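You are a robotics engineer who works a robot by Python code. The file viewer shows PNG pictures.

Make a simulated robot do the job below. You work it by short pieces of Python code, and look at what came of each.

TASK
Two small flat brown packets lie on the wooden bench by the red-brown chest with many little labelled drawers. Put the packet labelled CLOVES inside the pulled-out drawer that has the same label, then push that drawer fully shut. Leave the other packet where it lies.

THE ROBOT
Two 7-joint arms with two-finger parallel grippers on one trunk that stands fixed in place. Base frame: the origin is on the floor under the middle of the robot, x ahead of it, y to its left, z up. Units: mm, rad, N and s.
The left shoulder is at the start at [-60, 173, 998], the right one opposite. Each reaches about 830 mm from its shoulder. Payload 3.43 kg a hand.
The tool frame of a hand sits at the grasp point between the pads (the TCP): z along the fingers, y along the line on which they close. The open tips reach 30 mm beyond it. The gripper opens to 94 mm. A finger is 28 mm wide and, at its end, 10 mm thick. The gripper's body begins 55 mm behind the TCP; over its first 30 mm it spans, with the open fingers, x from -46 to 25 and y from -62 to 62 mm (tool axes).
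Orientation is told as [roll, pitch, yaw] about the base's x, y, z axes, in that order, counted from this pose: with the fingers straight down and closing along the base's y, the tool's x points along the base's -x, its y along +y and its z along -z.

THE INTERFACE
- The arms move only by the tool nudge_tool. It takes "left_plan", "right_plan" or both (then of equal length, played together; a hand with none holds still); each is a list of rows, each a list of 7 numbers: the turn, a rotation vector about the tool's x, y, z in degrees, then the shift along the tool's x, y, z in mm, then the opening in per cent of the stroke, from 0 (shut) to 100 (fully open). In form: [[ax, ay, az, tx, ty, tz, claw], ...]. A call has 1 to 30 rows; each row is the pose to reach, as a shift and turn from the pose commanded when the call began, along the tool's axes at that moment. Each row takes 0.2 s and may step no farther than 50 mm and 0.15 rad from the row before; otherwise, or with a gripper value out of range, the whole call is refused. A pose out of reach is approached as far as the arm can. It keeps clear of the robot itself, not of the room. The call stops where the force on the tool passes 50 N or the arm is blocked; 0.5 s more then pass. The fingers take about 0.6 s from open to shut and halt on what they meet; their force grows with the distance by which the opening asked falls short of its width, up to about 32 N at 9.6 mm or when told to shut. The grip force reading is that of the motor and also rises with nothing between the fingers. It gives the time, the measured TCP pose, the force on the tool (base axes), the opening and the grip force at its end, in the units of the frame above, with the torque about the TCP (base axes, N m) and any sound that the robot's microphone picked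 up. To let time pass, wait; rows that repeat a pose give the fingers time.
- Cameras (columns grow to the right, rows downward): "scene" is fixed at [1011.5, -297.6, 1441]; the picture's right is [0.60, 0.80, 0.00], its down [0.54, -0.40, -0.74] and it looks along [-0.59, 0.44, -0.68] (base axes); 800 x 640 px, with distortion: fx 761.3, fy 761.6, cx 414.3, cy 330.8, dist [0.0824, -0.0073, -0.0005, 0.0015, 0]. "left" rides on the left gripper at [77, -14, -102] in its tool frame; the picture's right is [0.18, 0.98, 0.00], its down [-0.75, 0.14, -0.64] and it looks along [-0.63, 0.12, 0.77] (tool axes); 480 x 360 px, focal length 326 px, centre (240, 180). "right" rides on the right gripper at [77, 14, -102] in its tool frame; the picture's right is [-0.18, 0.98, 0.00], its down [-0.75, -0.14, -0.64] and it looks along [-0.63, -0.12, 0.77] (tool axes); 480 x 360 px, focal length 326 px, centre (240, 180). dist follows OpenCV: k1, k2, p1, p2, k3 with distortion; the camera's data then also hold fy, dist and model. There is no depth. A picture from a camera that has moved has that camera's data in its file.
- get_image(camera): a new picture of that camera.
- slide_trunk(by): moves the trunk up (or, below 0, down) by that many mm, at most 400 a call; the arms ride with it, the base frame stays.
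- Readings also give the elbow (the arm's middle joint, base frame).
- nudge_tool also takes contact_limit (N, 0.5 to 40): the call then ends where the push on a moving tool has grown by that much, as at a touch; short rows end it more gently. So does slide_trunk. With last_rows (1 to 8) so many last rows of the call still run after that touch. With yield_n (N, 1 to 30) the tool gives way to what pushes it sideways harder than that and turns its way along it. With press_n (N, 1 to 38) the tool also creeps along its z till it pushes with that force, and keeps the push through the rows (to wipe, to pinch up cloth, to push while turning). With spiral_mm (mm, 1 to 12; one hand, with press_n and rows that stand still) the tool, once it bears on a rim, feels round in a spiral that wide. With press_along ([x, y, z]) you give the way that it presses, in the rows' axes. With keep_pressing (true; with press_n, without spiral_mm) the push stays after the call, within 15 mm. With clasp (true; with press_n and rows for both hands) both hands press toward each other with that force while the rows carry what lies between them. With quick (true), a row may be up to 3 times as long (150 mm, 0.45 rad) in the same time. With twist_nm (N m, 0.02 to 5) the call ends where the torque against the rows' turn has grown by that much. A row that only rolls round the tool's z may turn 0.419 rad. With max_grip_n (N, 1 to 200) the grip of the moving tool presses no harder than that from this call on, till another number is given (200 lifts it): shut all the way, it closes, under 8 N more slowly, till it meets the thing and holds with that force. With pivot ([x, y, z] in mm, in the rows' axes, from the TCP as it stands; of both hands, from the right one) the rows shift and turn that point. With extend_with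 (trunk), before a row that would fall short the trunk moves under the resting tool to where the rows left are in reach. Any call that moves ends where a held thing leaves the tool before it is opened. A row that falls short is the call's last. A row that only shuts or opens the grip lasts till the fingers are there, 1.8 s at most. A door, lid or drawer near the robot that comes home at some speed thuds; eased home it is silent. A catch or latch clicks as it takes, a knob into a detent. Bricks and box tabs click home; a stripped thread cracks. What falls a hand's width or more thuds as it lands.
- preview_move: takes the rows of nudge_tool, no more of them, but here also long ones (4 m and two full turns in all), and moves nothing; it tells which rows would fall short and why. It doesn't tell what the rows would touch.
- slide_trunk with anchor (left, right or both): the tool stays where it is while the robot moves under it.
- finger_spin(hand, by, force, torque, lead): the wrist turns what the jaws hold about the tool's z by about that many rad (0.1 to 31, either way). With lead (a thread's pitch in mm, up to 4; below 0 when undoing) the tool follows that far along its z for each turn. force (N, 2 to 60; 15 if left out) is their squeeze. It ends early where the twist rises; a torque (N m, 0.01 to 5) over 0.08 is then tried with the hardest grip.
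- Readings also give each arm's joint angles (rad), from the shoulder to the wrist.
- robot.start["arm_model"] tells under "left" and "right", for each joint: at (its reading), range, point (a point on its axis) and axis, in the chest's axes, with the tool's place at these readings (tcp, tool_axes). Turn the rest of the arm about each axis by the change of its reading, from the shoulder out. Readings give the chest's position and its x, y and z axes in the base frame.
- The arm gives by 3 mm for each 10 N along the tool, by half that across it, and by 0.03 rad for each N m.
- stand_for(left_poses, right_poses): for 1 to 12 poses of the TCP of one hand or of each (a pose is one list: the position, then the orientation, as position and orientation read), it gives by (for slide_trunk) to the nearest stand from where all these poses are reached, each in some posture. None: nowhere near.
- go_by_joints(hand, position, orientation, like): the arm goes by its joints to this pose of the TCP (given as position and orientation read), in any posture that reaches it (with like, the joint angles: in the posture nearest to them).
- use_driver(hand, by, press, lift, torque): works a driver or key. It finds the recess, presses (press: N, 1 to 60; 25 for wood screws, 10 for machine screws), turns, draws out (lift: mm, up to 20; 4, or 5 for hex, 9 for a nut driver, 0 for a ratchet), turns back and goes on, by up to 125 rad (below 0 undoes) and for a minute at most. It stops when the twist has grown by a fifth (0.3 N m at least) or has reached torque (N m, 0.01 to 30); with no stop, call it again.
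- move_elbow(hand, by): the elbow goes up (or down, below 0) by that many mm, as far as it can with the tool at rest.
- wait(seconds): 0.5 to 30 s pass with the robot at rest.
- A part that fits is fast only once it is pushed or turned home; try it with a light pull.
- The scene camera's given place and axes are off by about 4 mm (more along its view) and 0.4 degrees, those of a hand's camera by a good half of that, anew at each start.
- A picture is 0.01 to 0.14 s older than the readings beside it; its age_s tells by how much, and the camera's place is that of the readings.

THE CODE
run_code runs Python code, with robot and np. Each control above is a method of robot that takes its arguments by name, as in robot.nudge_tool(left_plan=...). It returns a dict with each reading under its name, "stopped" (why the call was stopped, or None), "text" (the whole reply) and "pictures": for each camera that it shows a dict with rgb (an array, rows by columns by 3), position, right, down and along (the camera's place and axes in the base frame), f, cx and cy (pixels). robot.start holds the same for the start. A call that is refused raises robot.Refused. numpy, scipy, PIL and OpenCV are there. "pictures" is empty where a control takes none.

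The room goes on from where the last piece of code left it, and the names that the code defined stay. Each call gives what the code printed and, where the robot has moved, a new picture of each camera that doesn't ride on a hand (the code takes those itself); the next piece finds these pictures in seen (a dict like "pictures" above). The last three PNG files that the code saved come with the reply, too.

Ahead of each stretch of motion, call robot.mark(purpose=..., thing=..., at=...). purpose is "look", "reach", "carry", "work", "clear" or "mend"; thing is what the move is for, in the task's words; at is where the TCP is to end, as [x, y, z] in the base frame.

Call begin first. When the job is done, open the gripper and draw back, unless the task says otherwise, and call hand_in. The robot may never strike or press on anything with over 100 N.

Request:
begin()

```text
The code runs in /workdir/runs/start0.
time: 0.0
left_position: [408.5, 223.6, 1063.0]
left_orientation: [-0.002, 0.0, 0.0]
left_force: [0.6, -0.1, -0.4]
left_moment: [0.0, -0.01, -0.02]
left_finger_gap: 94.1
left_gripper_force: 0.2
left_joint angles: [-0.169, 0.307, -0.012, 1.262, -0.363, 1.478, 0.148]
left_elbow: [109.3, 254.2, 1263.3]
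right_position: [347.5, -109.9, 1104.7]
right_orientation: [0.001, -0.001, 0.001]
right_force: [1.1, -0.5, -0.3]
right_moment: [0.0, -0.02, 0.0]
right_finger_gap: 94.2
right_gripper_force: 0.0
right_joint angles: [-0.429, 0.211, 0.063, 1.426, -0.391, 1.541, 0.483]
right_elbow: [75.3, -234.9, 1284.6]
trunk travel left (down, up): [-275.0, 60.0]
chest position: [-89.9, -0.1, 1002.0]
chest axes: [[0.9891, 0.0004, -0.1472], [-0.0004, 1.0, 0.0], [0.1472, 0.0001, 0.9891]]
at 0 s; pictures: scene
```

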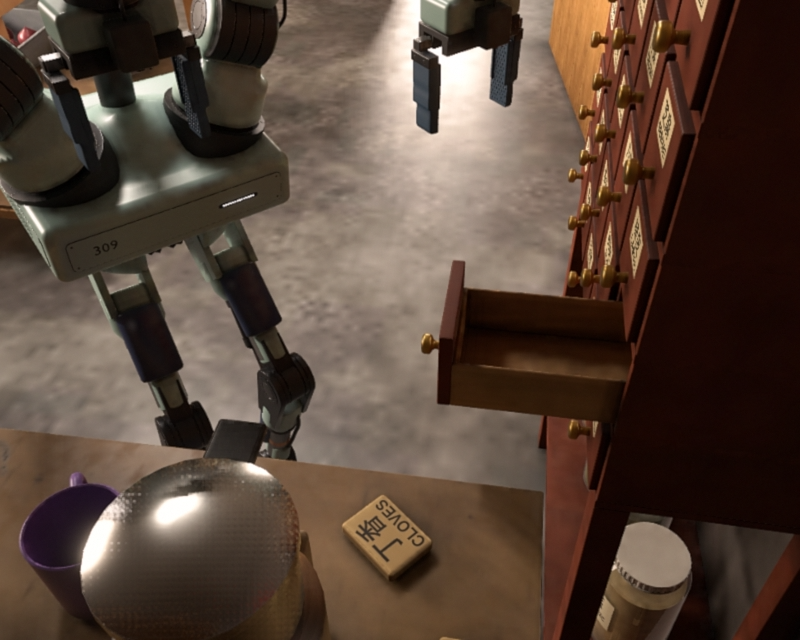

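```python
from PIL import Image
import cv2
print(robot.start.keys())
print(robot.start['text'])
print(robot.start['arm_model'])
P={}
for c in ['scene','left','right']:
    r=robot.get_image(camera=c)
    p=r['pictures'][c]; P[c]=p
    print(c,{k:v for k,v in p.items() if k!='rgb'})
    im=Image.fromarray(p['rgb']); im=im.resize((im.width*2,im.height*2),Image.LANCZOS); im.save(f'{c}0.png')
```

```text
dict_keys(['stopped', 'text', 'time', 'left_position', 'left_orientation', 'left_force', 'left_moment', 'left_finger_gap', 'left_gripper_force', 'left_joint angles', 'left_elbow', 'right_position', 'right_orientation', 'right_force', 'right_moment', 'right_finger_gap', 'right_gripper_force', 'right_joint angles', 'right_elbow', 'trunk travel left (down, up)', 'chest position', 'chest axes', 'pictures', 'arm_model'])
time: 0.0
left_position: [408.5, 223.6, 1063.0]
left_orientation: [-0.002, 0.0, 0.0]
left_force: [0.6, -0.1, -0.4]
left_moment: [0.0, -0.01, -0.02]
left_finger_gap: 94.1
left_gripper_force: 0.2
left_joint angles: [-0.169, 0.307, -0.012, 1.262, -0.363, 1.478, 0.148]
left_elbow: [109.3, 254.2, 1263.3]
right_position: [347.5, -109.9, 1104.7]
right_orientation: [0.001, -0.001, 0.001]
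right_force: [1.1, -0.5, -0.3]
right_moment: [0.0, -0.02, 0.0]
right_finger_gap: 94.2
right_gripper_force: 0.0
right_joint angles: [-0.429, 0.211, 0.063, 1.426, -0.391, 1.541, 0.483]
right_elbow: [75.3, -234.9, 1284.6]
trunk travel left (down, up): [-275.0, 60.0]
chest position: [-89.9, -0.1, 1002.0]
chest axes: [[0.9891, 0.0004, -0.1472], [-0.0004, 1.0, 0.0], [0.1472, 0.0001, 0.9891]]
{'left': {'at': [-0.17017, 0.30718, -0.01222, 1.26187, -0.3625, 1.47882, 0.14853], 'range': [[-2.25147, 2.25147], [-1.46608, 2.05949], [-2.56563, 2.56563], [0.03491, 2.56563], [-2.86234, 2.86234], [-2.00713, 2.00713], [-3.00197, 3.00197]], 'point': [[30.0, 119.2, -148.5], [30.0, 173.4, 0.0], [58.8, 200.4, 88.3], [159.5, 254.7, 286.1], [253.4, 252.7, 324.8], [453.3, 222.8, 336.1], [463.7, 222.7, 266.8]], 'axis': [[0.0, 0.3429, 0.9394], [0.1693, 0.9258, -0.338], [-0.298, -0.2788, -0.913], [0.1578, 0.9289, -0.3351], [-0.9875, 0.1476, -0.0557], [0.1467, 0.989, 0.0202], [-0.1485, 0.0018, 0.9889]], 'slides': [False, False, False, False, False, False, False], 'tcp': [483.7, 222.4, 133.3], 'tool_axes': [[-0.9889, 0.0001, -0.1485], [0.0004, 1.0, -0.0018], [0.1485, -0.0018, -0.9889]]}, 'right': {'at': [-0.42935, 0.21049, 0.0637, 1.42506, -0.39078, 1.54147, 0.48381], 'range': [[-2.25147, 2.25147], [-1.46608, 2.05949], [-2.56563, 2.56563], [0.03491, 2.56563], [-2.86234, 2.86234], [-2.00713, 2.00713], [-3.00197, 3.00197]], 'point': [[30.0, -119.2, -148.5], [30.0, -173.4, 0.0], [48.4, -198.0, 91.7], [121.8, -237.2, 304.5], [207.8, -204.4, 347.6], [385.8, -110.2, 368.1], [396.1, -110.2, 298.9]], 'axis': [[0.0, 0.3429, -0.9394], [-0.4162, 0.8541, 0.3118], [0.19, -0.2536, 0.9485], [-0.472, 0.8235, 0.3148], [0.8794, 0.4653, 0.1013], [-0.4605, 0.8851, -0.0684], [0.1472, 0.0002, -0.9891]], 'slides': [False, False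, False, False, False, False, False], 'tcp': [415.9, -110.2, 165.3], 'tool_axes': [[-0.9891, -0.0003, -0.1472], [-0.0004, 1.0, 0.0001], [0.1472, 0.0002, -0.9891]]}}
scene {'position': array([1011.5, -297.6, 1441. ]), 'right': array([0.5983, 0.8012, 0.    ]), 'down': array([ 0.5413, -0.4042, -0.7373]), 'along': array([-0.5907,  0.4411, -0.6756]), 'f': 761.3, 'cx': 414.3, 'cy': 330.8, 'fy': 761.6, 'dist': array([ 0.0824, -0.0073, -0.0005,  0.0015,  0.    ]), 'model': 'radial', 'age_s': 0.085}
left {'position': array([ 333. ,  206.3, 1164.1]), 'right': array([-0.1839,  0.983 , -0.0017]), 'down': array([0.7527, 0.1419, 0.6428]), 'along': array([ 0.6321,  0.117 , -0.766 ]), 'f': 326.4, 'cx': 240.0, 'cy': 180.0, 'age_s': 0.052}
right {'position': array([ 268.9,  -95.9, 1206.8]), 'right': array([1.836e-01, 9.830e-01, 6.000e-04]), 'down': array([ 0.7531, -0.141 ,  0.6427]), 'along': array([ 0.6318, -0.1175, -0.7661]), 'f': 326.4, 'cx': 240.0, 'cy': 180.0, 'age_s': 0.022}
at 0 s; pictures: scene0.png, left0.png, right0.png
```

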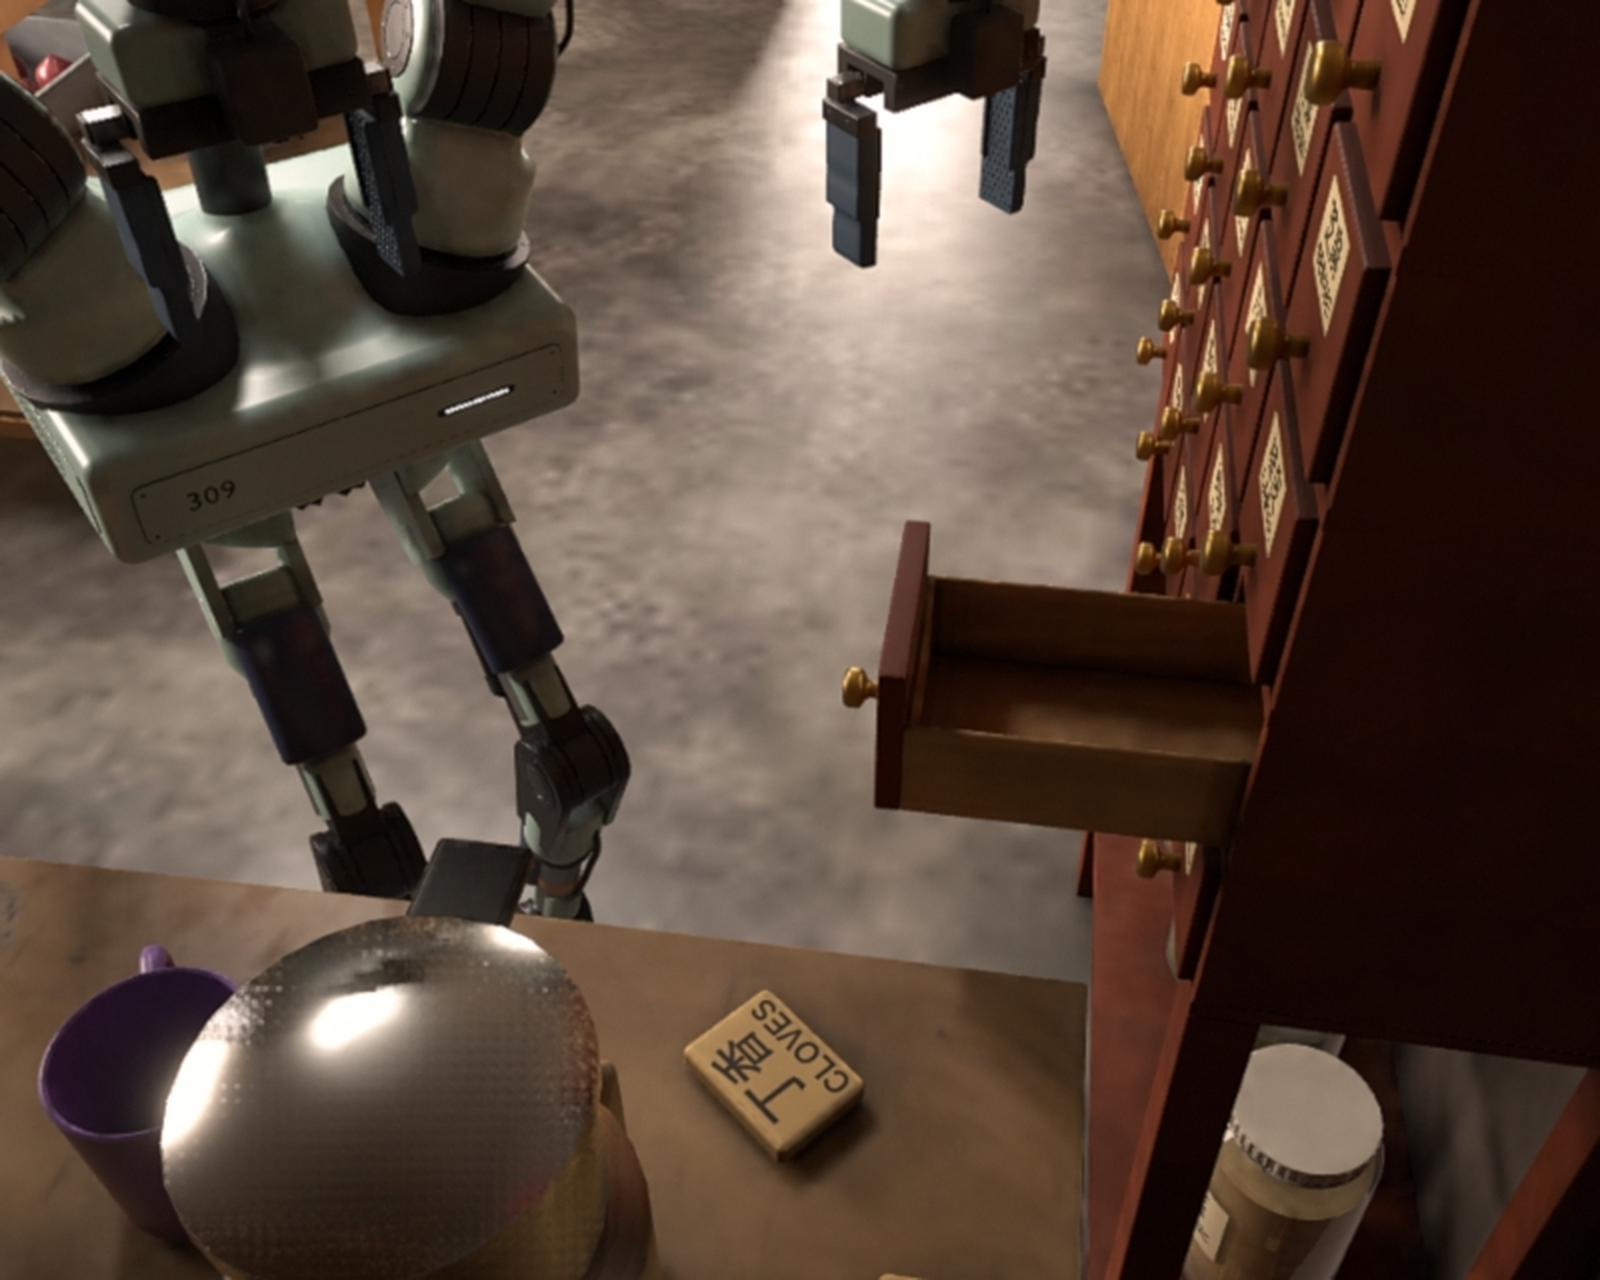

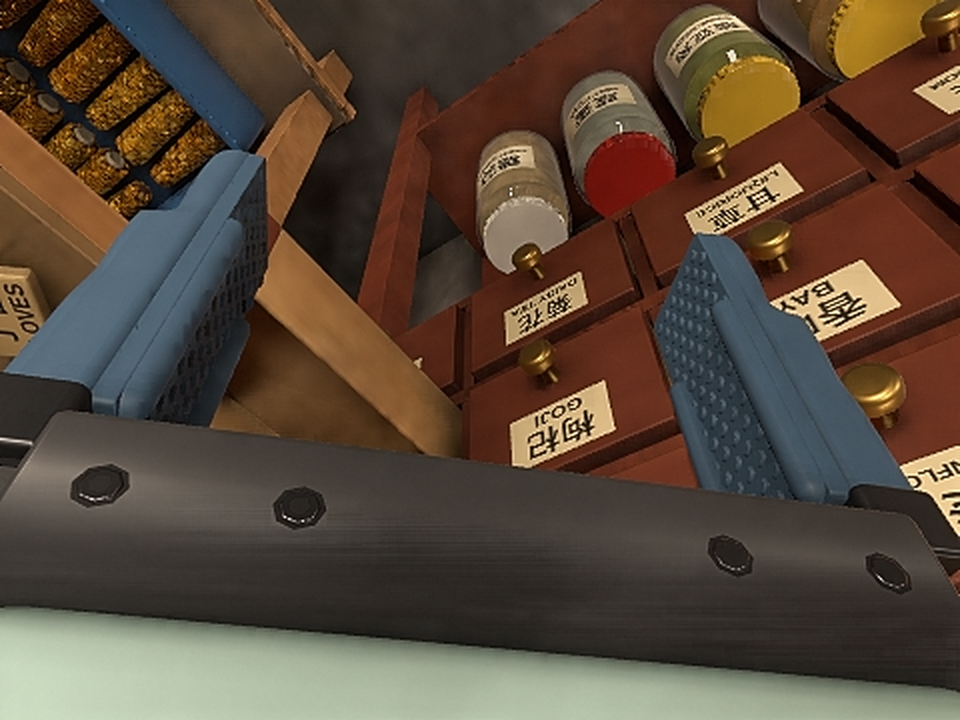

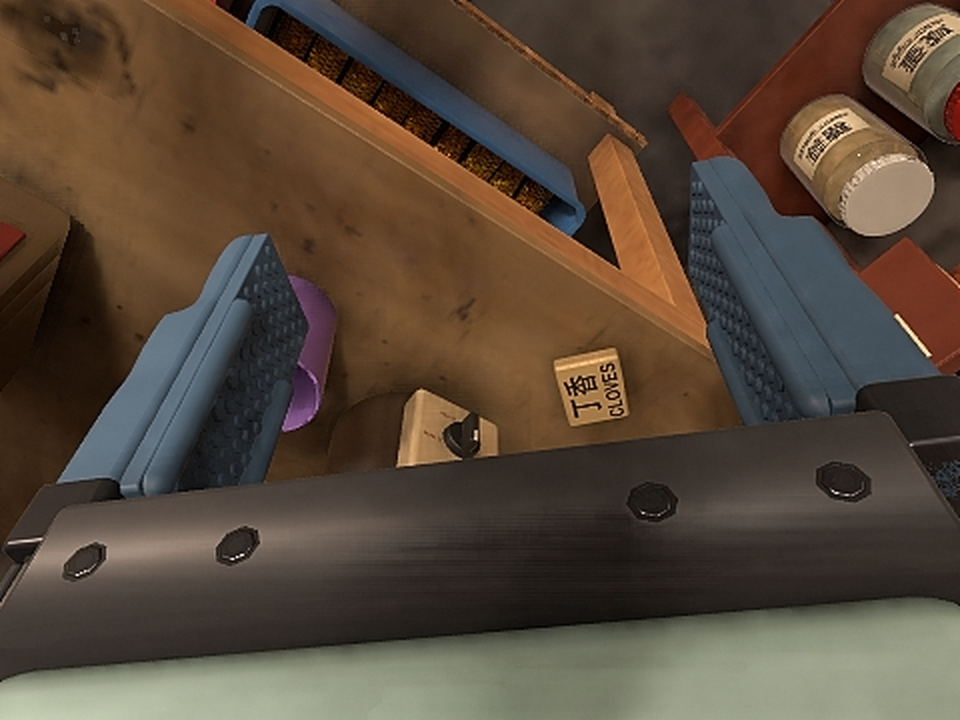

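```python
from scipy.spatial.transform import Rotation as Rot
def crop(p,x0,y0,x1,y1,s,name,grid=10,gain=1.0):
    a=p['rgb'][y0:y1,x0:x1].astype(float)
    a=255*(a/255)**(1/gain)
    a=cv2.resize(a.astype(np.uint8),None,fx=s,fy=s,interpolation=cv2.INTER_CUBIC).copy()
    if grid:
        for x in range((x0//grid+1)*grid,x1,grid):
            X=int((x-x0+0.5)*s); cv2.line(a,(X,0),(X,8),(255,255,0),1); cv2.putText(a,str(x),(X-12,20),0,0.35,(255,255,0),1)
        for y in range((y0//grid+1)*grid,y1,grid):
            Y=int((y-y0+0.5)*s); cv2.line(a,(0,Y),(8,Y),(255,255,0),1); cv2.putText(a,str(y),(10,Y+4),0,0.35,(255,255,0),1)
    Image.fromarray(a).save(name)
def ray(p,u,v):
    if 'dist' in p:
        K=np.array([[p['f'],0,p['cx']],[0,p['fy'],p['cy']],[0,0,1]])
        x,y=cv2.undistortPoints(np.array([[[u,v]]],float),K,np.array(p['dist'],float))[0,0]
    else: x,y=(u-p['cx'])/p['f'],(v-p['cy'])/p['f']
    d=x*np.array(p['right'])+y*np.array(p['down'])+np.array(p['along'])
    return np.array(p['position'],float),d/np.linalg.norm(d)
def proj(p,X):
    X=np.asarray(X,float)-p['position']; x,y,z=X@p['right'],X@p['down'],X@p['along']
    x/=z;y/=z
    if 'dist' in p:
        k1,k2,p1,p2,k3=p['dist']; r2=x*x+y*y; s=1+k1*r2+k2*r2*r2+k3*r2**3
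        x,y=x*s+2*p1*x*y+p2*(r2+2*x*x),y*s+p1*(r2+2*y*y)+2*p2*x*y
        return np.array([p['cx']+p['f']*x,p['cy']+p['fy']*y])
    return np.array([p['cx']+p['f']*x,p['cy']+p['f']*y])
def tri(*obs):
    A=np.zeros((3,3));b=np.zeros(3);rs=[]
    for p,u,v in obs:
        o,d=ray(p,u,v);M=np.eye(3)-np.outer(d,d);A+=M;b+=M@o;rs.append((o,M))
    X=np.linalg.solve(A,b)
    return X.round(1),[round(float(np.linalg.norm(M@(X-o))),1) for o,M in rs]
def onz(p,u,v,z):
    o,d=ray(p,u,v);return o+d*(z-o[2])/d[2]
crop(P['scene'],330,480,450,600,8,'a.png')
crop(P['right'],260,160,330,230,12,'b.png')
crop(P['scene'],400,230,680,500,4,'c.png',20,1.6)
```

```text
at 0 s; pictures: a.png, b.png, c.png
```

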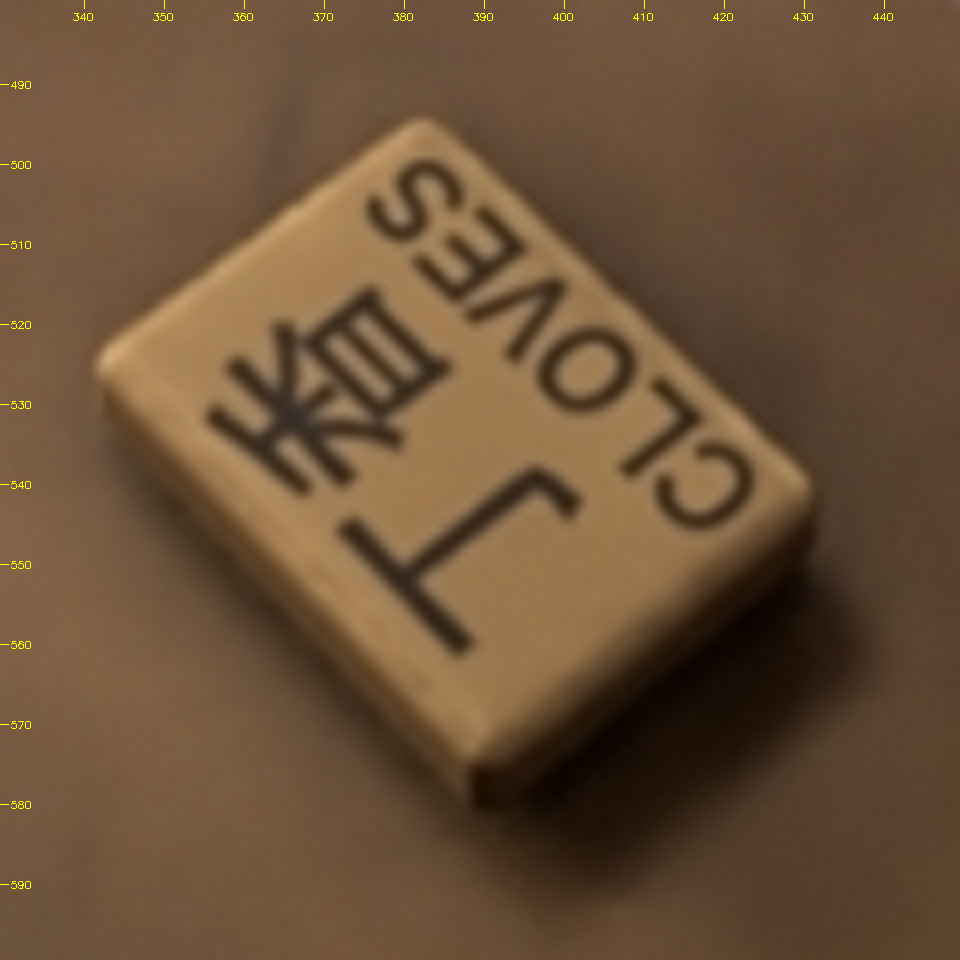

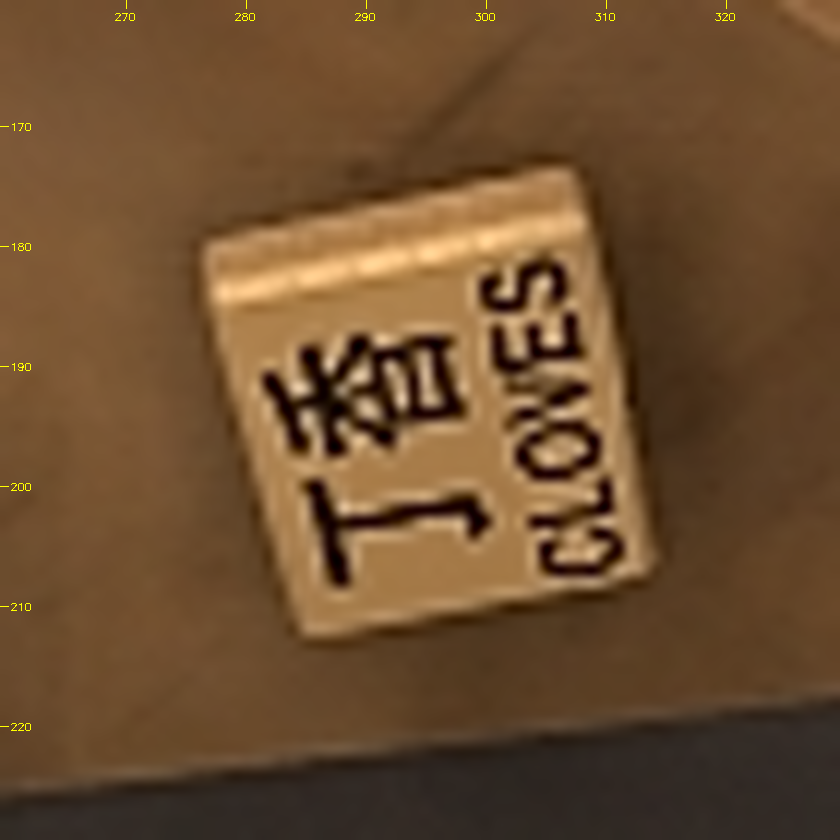

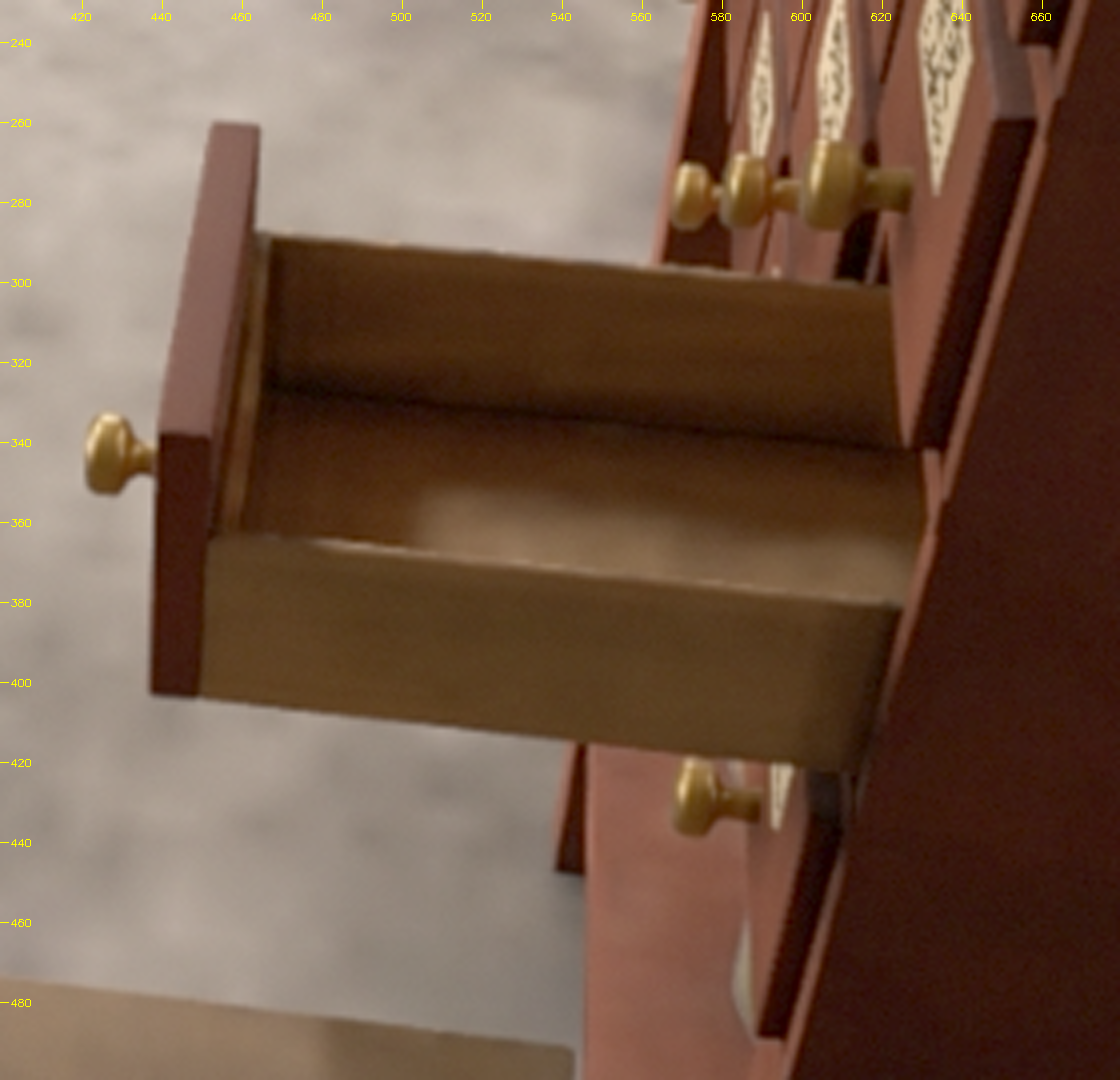

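```python
S,R_,L=P['scene'],P['right'],P['left']
pairs={'T junction':((380,551.5),(287,202.7)),'T end1':((387.5,560.5),(288,208)),'T end2':((372.5,545),(285.7,199.7)),'O':((402.5,525.5),(306,197)),
'cS':((382.3,494),(308.5,177.5)),'cC':((431.5,540),(314.5,207)),'cT':((389.5,575),(284.5,213)),'cX':((341,525),(277,184))}
for k,(a,b) in pairs.items(): print(k,tri((S,*a),(R_,*b)))
crop(L,60,90,300,250,5,'a.png',20,1.4)
crop(R_,340,0,480,200,6,'b.png',20,1.4)
crop(S,540,0,760,300,4,'c.png',20,1.4)
```

```text
T junction (array([675.3, -87.5, 794.4]), [0.2, 0.2])
T end1 (array([687.7, -87.3, 795.3]), [0.0, 0.0])
T end2 (array([666.1, -89.5, 795.9]), [0.1, 0.1])
O (array([666.1, -54.3, 796. ]), [0.2, 0.2])
cS (array([623.7, -48.2, 795.1]), [0.3, 0.3])
cC (array([694.8, -40.7, 794.4]), [0.1, 0.1])
cT (array([700.3, -94.3, 794.3]), [0.3, 0.3])
cX (array([ 628.7, -100.7,  794.4]), [0.6, 0.6])
at 0 s; pictures: a.png, b.png, c.png
```

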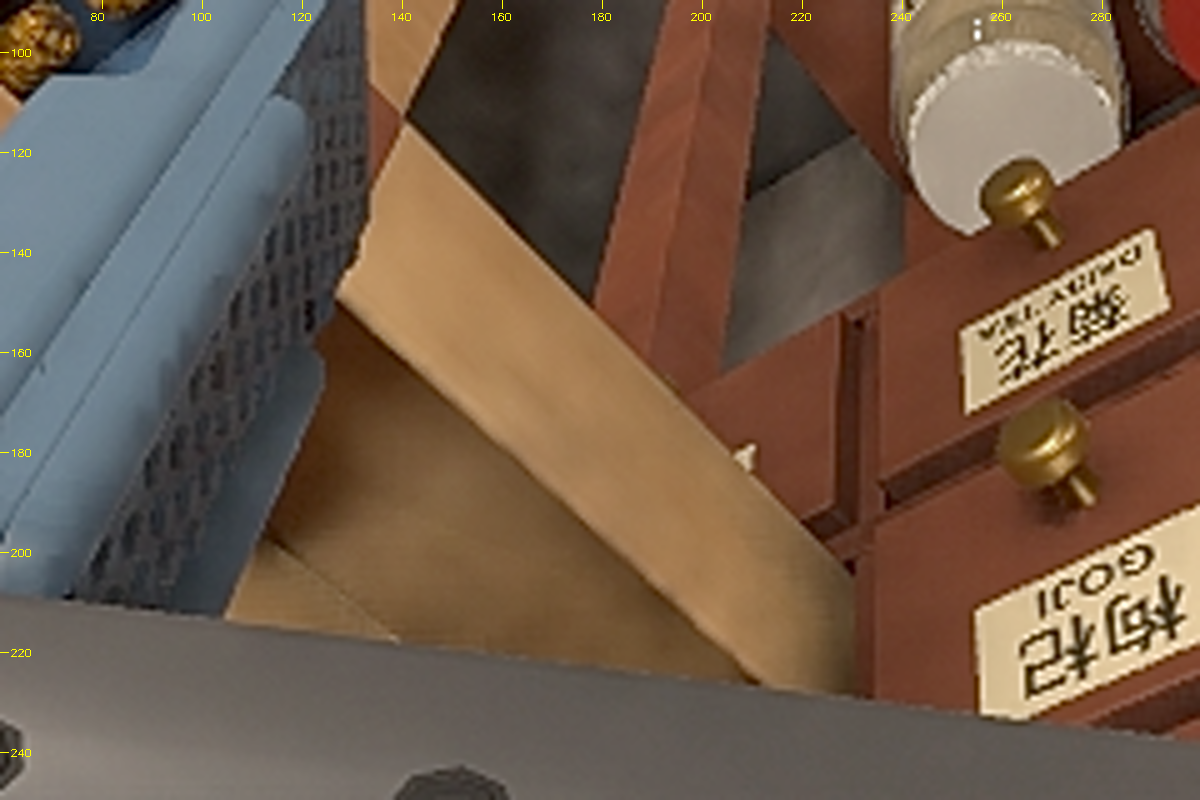

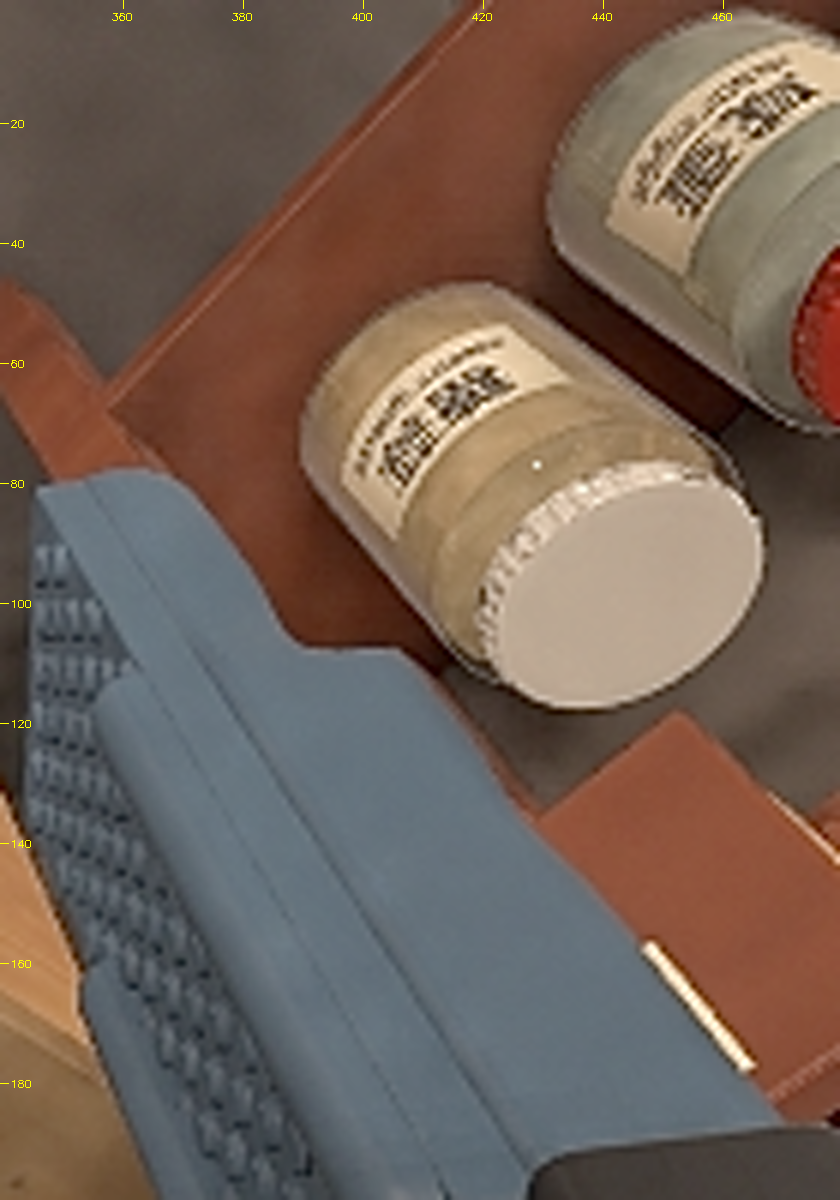

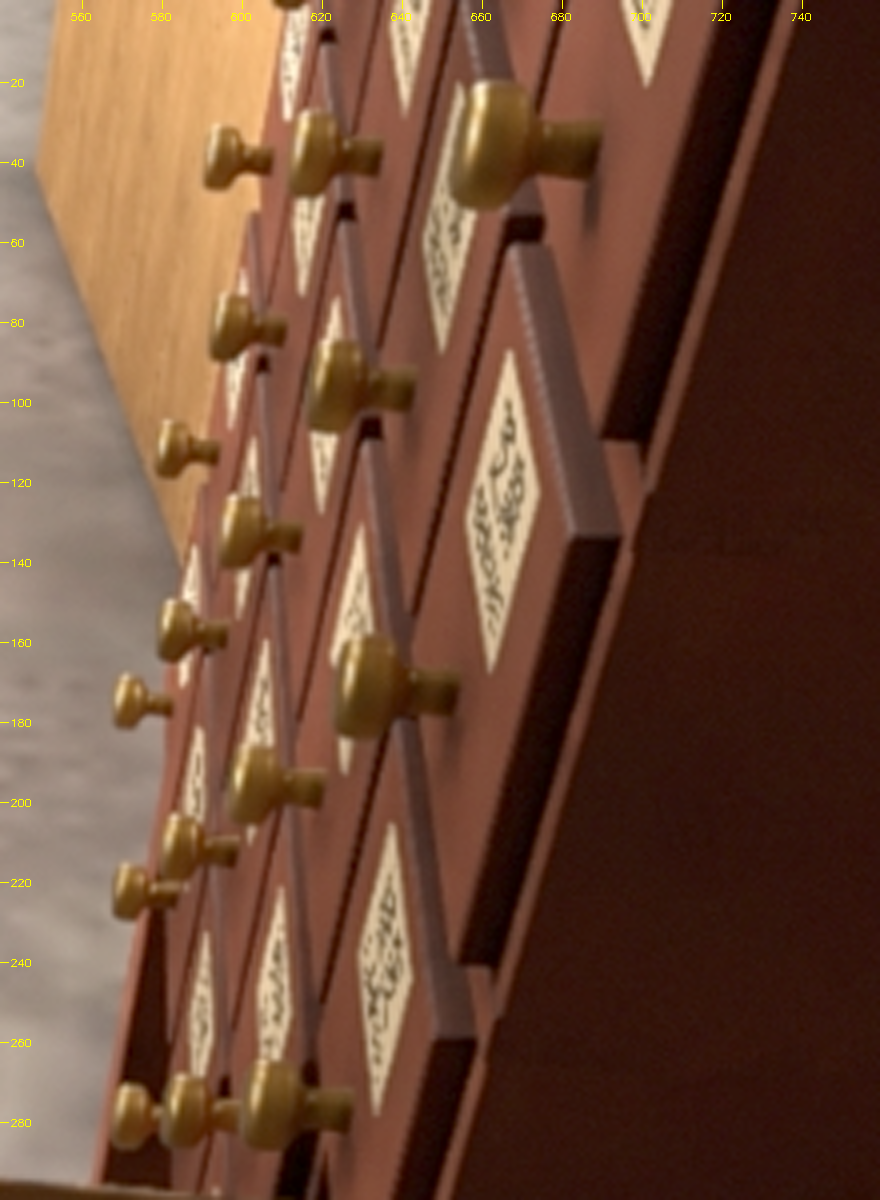

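```python
def plane(p,a,b):
    o,d1=ray(p,*a);_,d2=ray(p,*b);n=np.cross(d1,d2);n/=np.linalg.norm(n);return n,n@o
n1,c1=plane(S,(464,288),(621,301)); n2,c2=plane(L,(128,148),(210,225))
d=np.cross(n1,n2);d/=np.linalg.norm(d);print(d)
for uv in [(464,288),(621,301)]:
    o,r=ray(S,*uv);print(o+r*(c2-n2@o)/(n2@r))
for uv in [(128,148),(210,225)]:
    o,r=ray(L,*uv);print(o+r*(c1-n1@o)/(n1@r))
# knobs
for nm,uv in [('goji',(268,178)),('daisy',(263,127)),('liq',(355,76)),('bay',(385,120)),('sunfl',(438,194))]:
    o,r=ray(L,*uv)
    print(nm,[ (round((o+r*t)[2]),proj(S,o+r*t).round().tolist()) for t in range(200,520,40)])
```

```text
[-0.71089621 -0.70318042 -0.01280097]
[523.97079735 134.6258057  909.80714988]
[643.15482088 252.51625202 911.95327376]
[523.74770385 134.40513357 909.80313267]
[613.86332088 223.54267061 911.42582733]
goji [(1011, [506.0, 149.0]), (980, [523.0, 180.0]), (949, [540.0, 210.0]), (919, [557.0, 240.0]), (888, [573.0, 268.0]), (857, [589.0, 296.0]), (827, [605.0, 324.0]), (796, [620.0, 351.0])]
daisy [(993, [486.0, 157.0]), (958, [499.0, 188.0]), (924, [511.0, 218.0]), (890, [524.0, 248.0]), (856, [536.0, 276.0]), (821, [547.0, 304.0]), (787, [559.0, 330.0]), (753, [570.0, 356.0])]
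liq [(989, [492.0, 136.0]), (954, [505.0, 162.0]), (918, [518.0, 187.0]), (883, [530.0, 210.0]), (848, [542.0, 232.0]), (813, [553.0, 254.0]), (778, [564.0, 274.0]), (743, [574.0, 294.0])]
bay [(1005, [514.0, 123.0]), (973, [531.0, 148.0]), (941, [548.0, 171.0]), (909, [564.0, 193.0]), (877, [579.0, 214.0]), (845, [594.0, 235.0]), (813, [608.0, 254.0]), (781, [621.0, 273.0])]
sunfl [(1038, [546.0, 96.0]), (1012, [570.0, 117.0]), (987, [593.0, 136.0]), (962, [615.0, 155.0]), (937, [636.0, 173.0]), (911, [657.0, 191.0]), (886, [677.0, 208.0]), (861, [697.0, 224.0])]
at 0 s; pictures: none, as the robot has not moved
```

```python
for a,b in [((464,288),(621,301)),((452,363),(624,380.5)),((450,403.5),(610,422)),((466,327),(622,341)),((0,428),(543,491))]:
    A,B=onz(S,*a,910),onz(S,*b,910);print(np.degrees(np.arctan2(*(B-A)[[1,0]])))
for a,b in [((452.5,260),(439.5,338)),((464.5,260.5),(452,338)),((666,60),(682,134)),((543,491),(542,630))]:
    A,B=onz(S,*a,910),onz(S,*b,910);print(np.degrees(np.arctan2(*(B-A)[[1,0]])))
for a,b in [((128,148),(210,225)),((141,114),(230,204)),((236,146),(290,116)),((236,186),(300,158))]:
    A,B=onz(L,*a,910),onz(L,*b,910);print(np.degrees(np.arctan2(*(B-A)[[1,0]])))
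print('goji',tri((L,268,178),(S,585,277)), tri((L,268,178),(S,572,278)))
print('daisy',tri((L,263,127),(S,572,278)))
print('bay',tri((L,385,120),(S,585,211)),tri((L,385,120),(S,572,222)))
print('sunfl',tri((L,438,194),(S,600,132)),tri((L,438,194),(S,604,195)))
```

```text
45.585977113475685
45.089950115990696
44.5781940306637
45.54724807197754
44.87018786867945
-44.6005960470418
-45.06697254894433
-44.83716765640008
-44.547793870238245
44.15531167396684
45.279776239290534
134.2022874600766
130.66140003150764
goji (array([563.7, 284.1, 877. ]), [3.4, 3.4]) (array([557.1, 277.5, 878.7]), [3.4, 3.4])
daisy (array([528.3, 282.7, 846.1]), [19.6, 19.6])
bay (array([468.5, 381.2, 878.5]), [4.3, 4.3]) (array([466. , 374.3, 870.7]), [6.4, 6.4])
sunfl (array([467.8, 383.5, 988.2]), [4.5, 4.5]) (array([493.3, 404. , 929.8]), [21.9, 21.9])
at 0 s; pictures: none, as the robot has not moved
```

```python
th=np.radians(45.0)
U=np.array([np.cos(th),np.sin(th),0]);W=np.array([-np.sin(th),np.cos(th),0]);Z=np.array([0,0,1.])
def uw(X):return np.array([X@U,X@W,X[2]]).round(1)
def xyz(u,w,z):return u*U+w*W+z*Z
def onw(p,a,b,w):
    o,d=ray(p,a,b);return o+d*(w-o@W)/(d@W)
def onu(p,a,b,u):
    o,d=ray(p,a,b);return o+d*(u-o@U)/(d@U)
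zr=910.5
for k,uv in {'far rim f':(464,288),'far rim b':(621,301),'near rim f':(452,363),'near rim b':(624,380.5)}.items(): print(k,uw(onz(S,*uv,zr)))
wn=uw(onz(S,452,363,zr))[1]; wf=uw(onz(S,464,288,zr))[1]
for k,uv in {'near bottom f':(450,403.5),'near bottom b':(610,422)}.items(): print(k,uw(onw(S,*uv,wn)))
for k,uv in {'far floor f':(466,327),'far floor b':(622,341)}.items(): print(k,uw(onw(S,*uv,wf-4)))
for dw in (4,8):
  for k,uv in {'front near top out':(439.5,338),'front near top in':(452,338),'front near bot out':(437.5,402.5),'front near bot in':(449,403),
   'above drawer top out':(648.5,259),'above top in':(658,259),'above bot out':(627.5,341),'above bot in':(636,341.5),'below bot out':(589,488.5),'below bot in':(595,489),
   'above2 top out':(682,134),'above2 bot':(655,240)}.items(): print(dw,k,uw(onw(S,*uv,wn-dw)))
for k,uv in {'L rim f':(128,148),'L bot f':(141,114),'L bot b':(230,204)}.items(): print(k,uw(onw(L,*uv,wf)))
wm=(wn+wf)/2
for k,uv in {'knob':(426,343),'knob tip':(420.5,343),'knob base':(439,344),'k above tip':(599.5,276),'k above base':(627,277),'k2 tip':(623,171),'k2 base':(654,173),'k3 tip':(652,36),'k3 base':(689,37),'k below tip':(568,429),'k below base':(589,430)}.items(): print(k,uw(onw(S,*uv,wm)))
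```

```text
far rim f [ 465.7 -276.2  910.5]
far rim b [ 633.7 -274.4  910.5]
near rim f [ 465.2 -393.9  910.5]
near rim b [ 630.2 -393.7  910.5]
near bottom f [ 465.1 -393.9  851.2]
near bottom b [ 627.3 -393.9  849.9]
far floor f [ 470.8 -280.2  857. ]
far floor b [ 643.8 -280.2  858.5]
4 front near top out [ 452.5 -397.9  946.2]
4 front near top in [ 464.4 -397.9  947.8]
4 front near bot out [ 452.5 -397.9  855.1]
4 front near bot in [ 464.4 -397.9  856.2]
4 above drawer top out [ 622.7 -397.9 1057.8]
4 above top in [ 630.  -397.9 1058.6]
4 above bot out [ 623.2 -397.9  965.4]
4 above bot in [ 630.5 -397.9  965.7]
4 below bot out [ 622.4 -397.9  742.5]
4 below bot in [ 628.8 -397.9  742.9]
4 above2 top out [ 622.5 -397.9 1169.5]
4 above2 bot [ 623.8 -397.9 1076.9]
8 front near top out [ 452.9 -401.9  949.9]
8 front near top in [ 464.7 -401.9  951.5]
8 front near bot out [ 452.9 -401.9  859.6]
8 front near bot in [ 464.7 -401.9  860.7]
8 above drawer top out [ 621.8 -401.9 1060.7]
8 above top in [ 629.1 -401.9 1061.5]
8 above bot out [ 622.3 -401.9  969. ]
8 above bot in [ 629.6 -401.9  969.3]
8 below bot out [ 621.5 -401.9  747.8]
8 below bot in [ 627.8 -401.9  748.2]
8 above2 top out [ 621.6 -401.9 1171.6]
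8 above2 bot [ 622.9 -401.9 1079.7]
L rim f [ 465.8 -276.2  908.6]
L bot f [ 462.9 -276.2  847.1]
L bot b [ 628.9 -276.2  845.7]
knob [ 431.9 -335.   878. ]
knob tip [ 425.9 -335.   877.2]
knob base [ 446.  -335.   878.4]
k above tip [ 596.8 -335.   988. ]
k above base [ 621.8 -335.   989.5]
k2 tip [ 597.5 -335.  1100.8]
k2 base [ 622.8 -335.  1100.8]
k3 tip [ 596.8 -335.  1213.3]
k3 base [ 622.9 -335.  1213.5]
k below tip [ 597.3 -335.   764.7]
k below base [ 620.5 -335.   767. ]
at 0 s; pictures: none, as the robot has not moved
```

```python
print('front far top',uw(onz(S,452.5,260,946.5)),uw(onz(S,464.5,260.5,946.5)))
print('packet thickness', tri((S,389.5,575),(R_,284.5,213)))
for z in (775,778,780,783): print(z,onz(S,390.5,580.5,z).round(1),onz(R_,276.5,179.5,z).round(1),onz(R_,307.5,173,z).round(1))
for uv in [(165,215),(180,200),(200,197),(210,195),(248,213),(198,232),(231,218)]: print('R',uv,onz(R_,*uv,780).round(),onz(R_,*uv,830).round())
for uv in [(305,533),(312,560),(325,600),(329,635),(450,638),(543,491),(0,428)]: print('S',uv,onz(S,*uv,780).round())
for z in (900,1000,1100): print('dome',z,[onz(S,*uv,z).round() for uv in [(190,555),(300,550),(215,460),(82,570)]])
crop(S,0,400,480,640,3,'a.png',20,1.3)
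crop(R_,120,120,360,250,5,'b.png',20,1.3)
for h in ('left','right'):
  for nm,poses in {'pk':[[662,-71,810,0,0,0.1]],'dr':[[612,138,895,0,0,0.785]],'dr2':[[612,138,895,0,0,-0.785]],'both':[[662,-71,810,0,0,0.1],[612,138,895,0,0,0.785],[612,138,1000,0,0,0.785]]}.items():
    try: print(h,nm,robot.stand_for(**{h+'_poses':poses})['text'])
    except Exception as e: print(h,nm,e)
```

```text
front far top [ 451.7 -275.   946.5] [ 464.5 -274.1  946.5]
packet thickness (array([700.3, -94.3, 794.3]), [0.3, 0.3])
775 [696.2 -90.5 775. ] [ 635.5 -100.   775. ] [630.8 -46.7 775. ]
778 [697.7 -91.4 778. ] [ 632.9 -100.   778. ] [628.3 -47.1 778. ]
780 [698.6 -92.  780. ] [ 631.2 -100.   780. ] [626.7 -47.3 780. ]
783 [700. -93. 783.] [ 628.7 -100.   783. ] [624.1 -47.6 783. ]
R (165, 215) [ 679. -315.  780.] [ 631. -290.  830.]
R (180, 200) [ 647. -276.  780.] [ 603. -255.  830.]
R (200, 197) [ 647. -239.  780.] [ 602. -222.  830.]
R (210, 195) [ 645. -220.  780.] [ 601. -206.  830.]
R (248, 213) [ 703. -161.  780.] [ 652. -154.  830.]
R (198, 232) [ 737. -267.  780.] [ 682. -247.  830.]
R (231, 218) [ 710. -195.  780.] [ 658. -184.  830.]
S (305, 533) [ 606. -130.  780.]
S (312, 560) [ 636. -140.  780.]
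S (325, 600) [ 678. -151.  780.]
S (329, 635) [ 708. -166.  780.]
S (450, 638) [775. -81. 780.]
S (543, 491) [711.  94. 780.]
S (0, 428) [ 287. -329.  780.]
dome 900 [array([ 642., -243.,  900.]), array([ 691., -172.,  900.]), array([ 568., -186.,  900.]), array([ 604., -313.,  900.])]
dome 1000 [array([ 710., -253., 1000.]), array([ 750., -195., 1000.]), array([ 650., -207., 1000.]), array([ 679., -310., 1000.])]
dome 1100 [array([ 779., -263., 1100.]), array([ 809., -218., 1100.]), array([ 732., -227., 1100.]), array([ 755., -308., 1100.])]
left pk by: None
left dr by: None
left dr2 by: None
left both by: None
right pk by: None
right dr by: None
right dr2 by: None
right both by: None
at 0 s; pictures: scene, a.png, b.png
```

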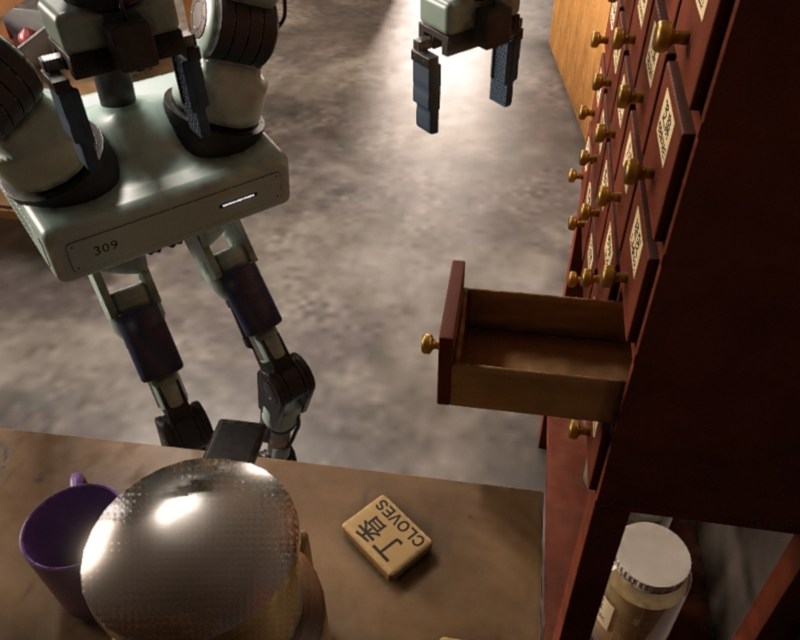

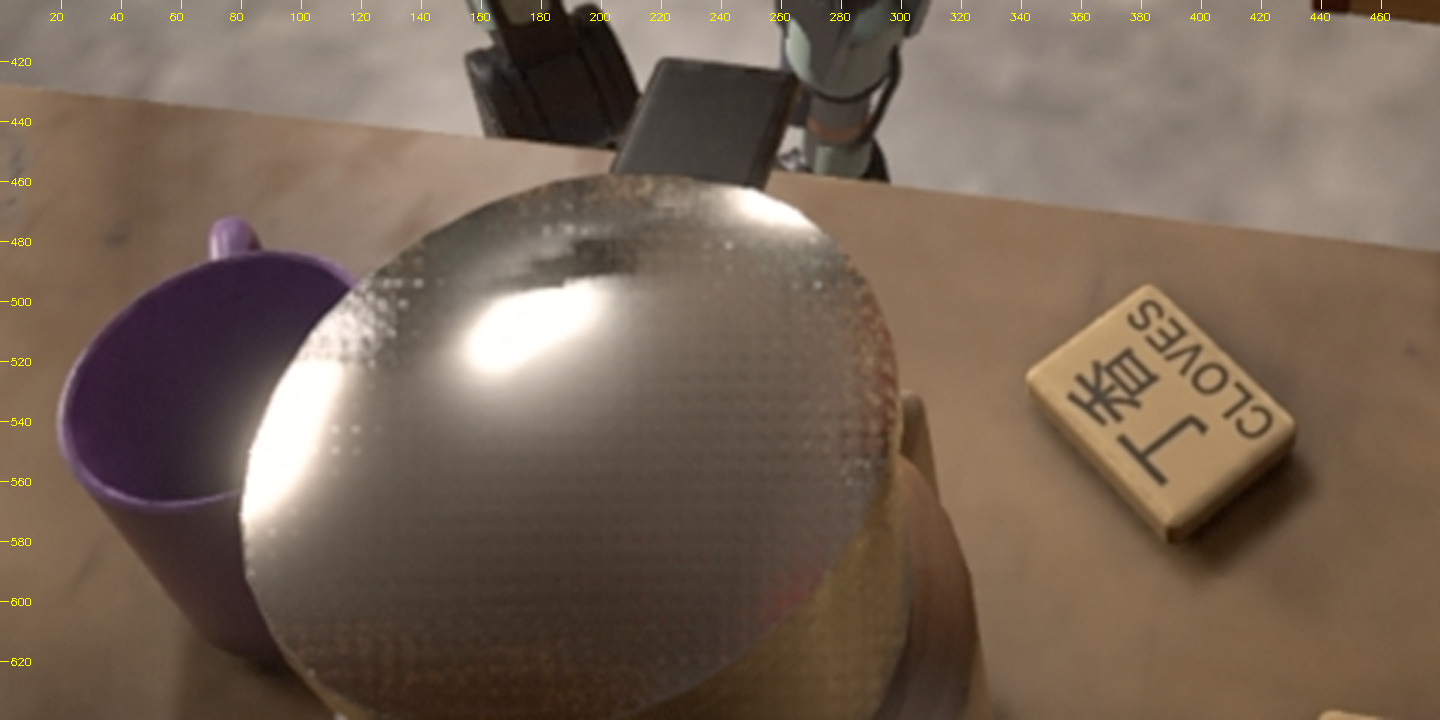

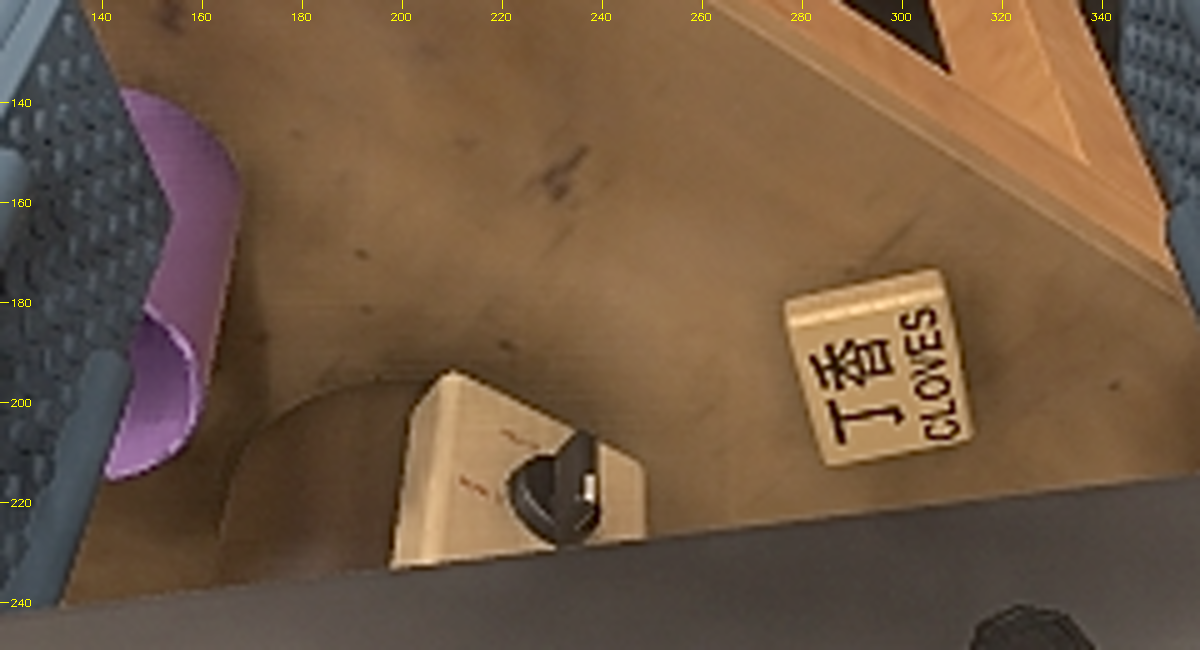

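```python
R0=np.diag([-1.,1,-1])
def Rof(o): return Rot.from_euler('xyz',o).as_matrix()@R0
def oof(R): return Rot.from_matrix(R@R0.T).as_euler('xyz')
for z in (980,1000,1020,1040): print('tab',z,[onz(S,*uv,z).round().tolist() for uv in [(221,419),(266,424),(255,461),(204,457)]])
def sf(h,poses):
    try: return robot.stand_for(**{h+'_poses':[list(map(float,p)) for p in poses]})['text'].replace('\n',' ')
    except Exception as e: return str(e)
for h in ('right','left'):
  for t in (10,15,20,25,30,35,40,45):
    a=-np.radians(t)
    print(h,t,'pk',sf(h,[[655,-71,808,0,a,0.1]]),'| dr45',sf(h,[[605,131,895,0,a,0.785]]),'| dr0',sf(h,[[605,131,895,0,a,0]]),'| dr-45',sf(h,[[605,150,895,0,a,-0.785]]))
```

```text
tab 980 [[600.0, -181.0, 980.0], [626.0, -155.0, 980.0], [653.0, -179.0, 980.0], [626.0, -208.0, 980.0]]
tab 1000 [[618.0, -186.0, 1000.0], [642.0, -162.0, 1000.0], [668.0, -184.0, 1000.0], [643.0, -212.0, 1000.0]]
tab 1020 [[635.0, -191.0, 1020.0], [659.0, -168.0, 1020.0], [684.0, -190.0, 1020.0], [660.0, -216.0, 1020.0]]
tab 1040 [[653.0, -196.0, 1040.0], [676.0, -174.0, 1040.0], [700.0, -195.0, 1040.0], [676.0, -220.0, 1040.0]]
right 10 pk by: None | dr45 by: None | dr0 by: None | dr-45 by: None
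right 15 pk by: None | dr45 by: None | dr0 by: None | dr-45 by: None
right 20 pk by: None | dr45 by: None | dr0 by: None | dr-45 by: None
right 25 pk by: None | dr45 by: None | dr0 by: None | dr-45 by: None
right 30 pk by: None | dr45 by: None | dr0 by: None | dr-45 by: None
right 35 pk by: None | dr45 by: None | dr0 by: None | dr-45 by: None
right 40 pk by: 0.0 | dr45 by: None | dr0 by: None | dr-45 by: None
right 45 pk by: 0.0 | dr45 by: None | dr0 by: None | dr-45 by: None
left 10 pk by: None | dr45 by: None | dr0 by: None | dr-45 by: None
left 15 pk by: None | dr45 by: None | dr0 by: None | dr-45 by: None
left 20 pk by: None | dr45 by: None | dr0 by: None | dr-45 by: None
left 25 pk by: None | dr45 by: None | dr0 by: 0.0 | dr-45 by: None
left 30 pk by: None | dr45 by: None | dr0 by: 0.0 | dr-45 by: None
left 35 pk by: None | dr45 by: None | dr0 by: 0.0 | dr-45 by: 0.0
left 40 pk by: None | dr45 by: 0.0 | dr0 by: 0.0 | dr-45 by: 0.0
left 45 pk by: None | dr45 by: 0.0 | dr0 by: 0.0 | dr-45 by: 0.0
at 0 s; pictures: scene
```

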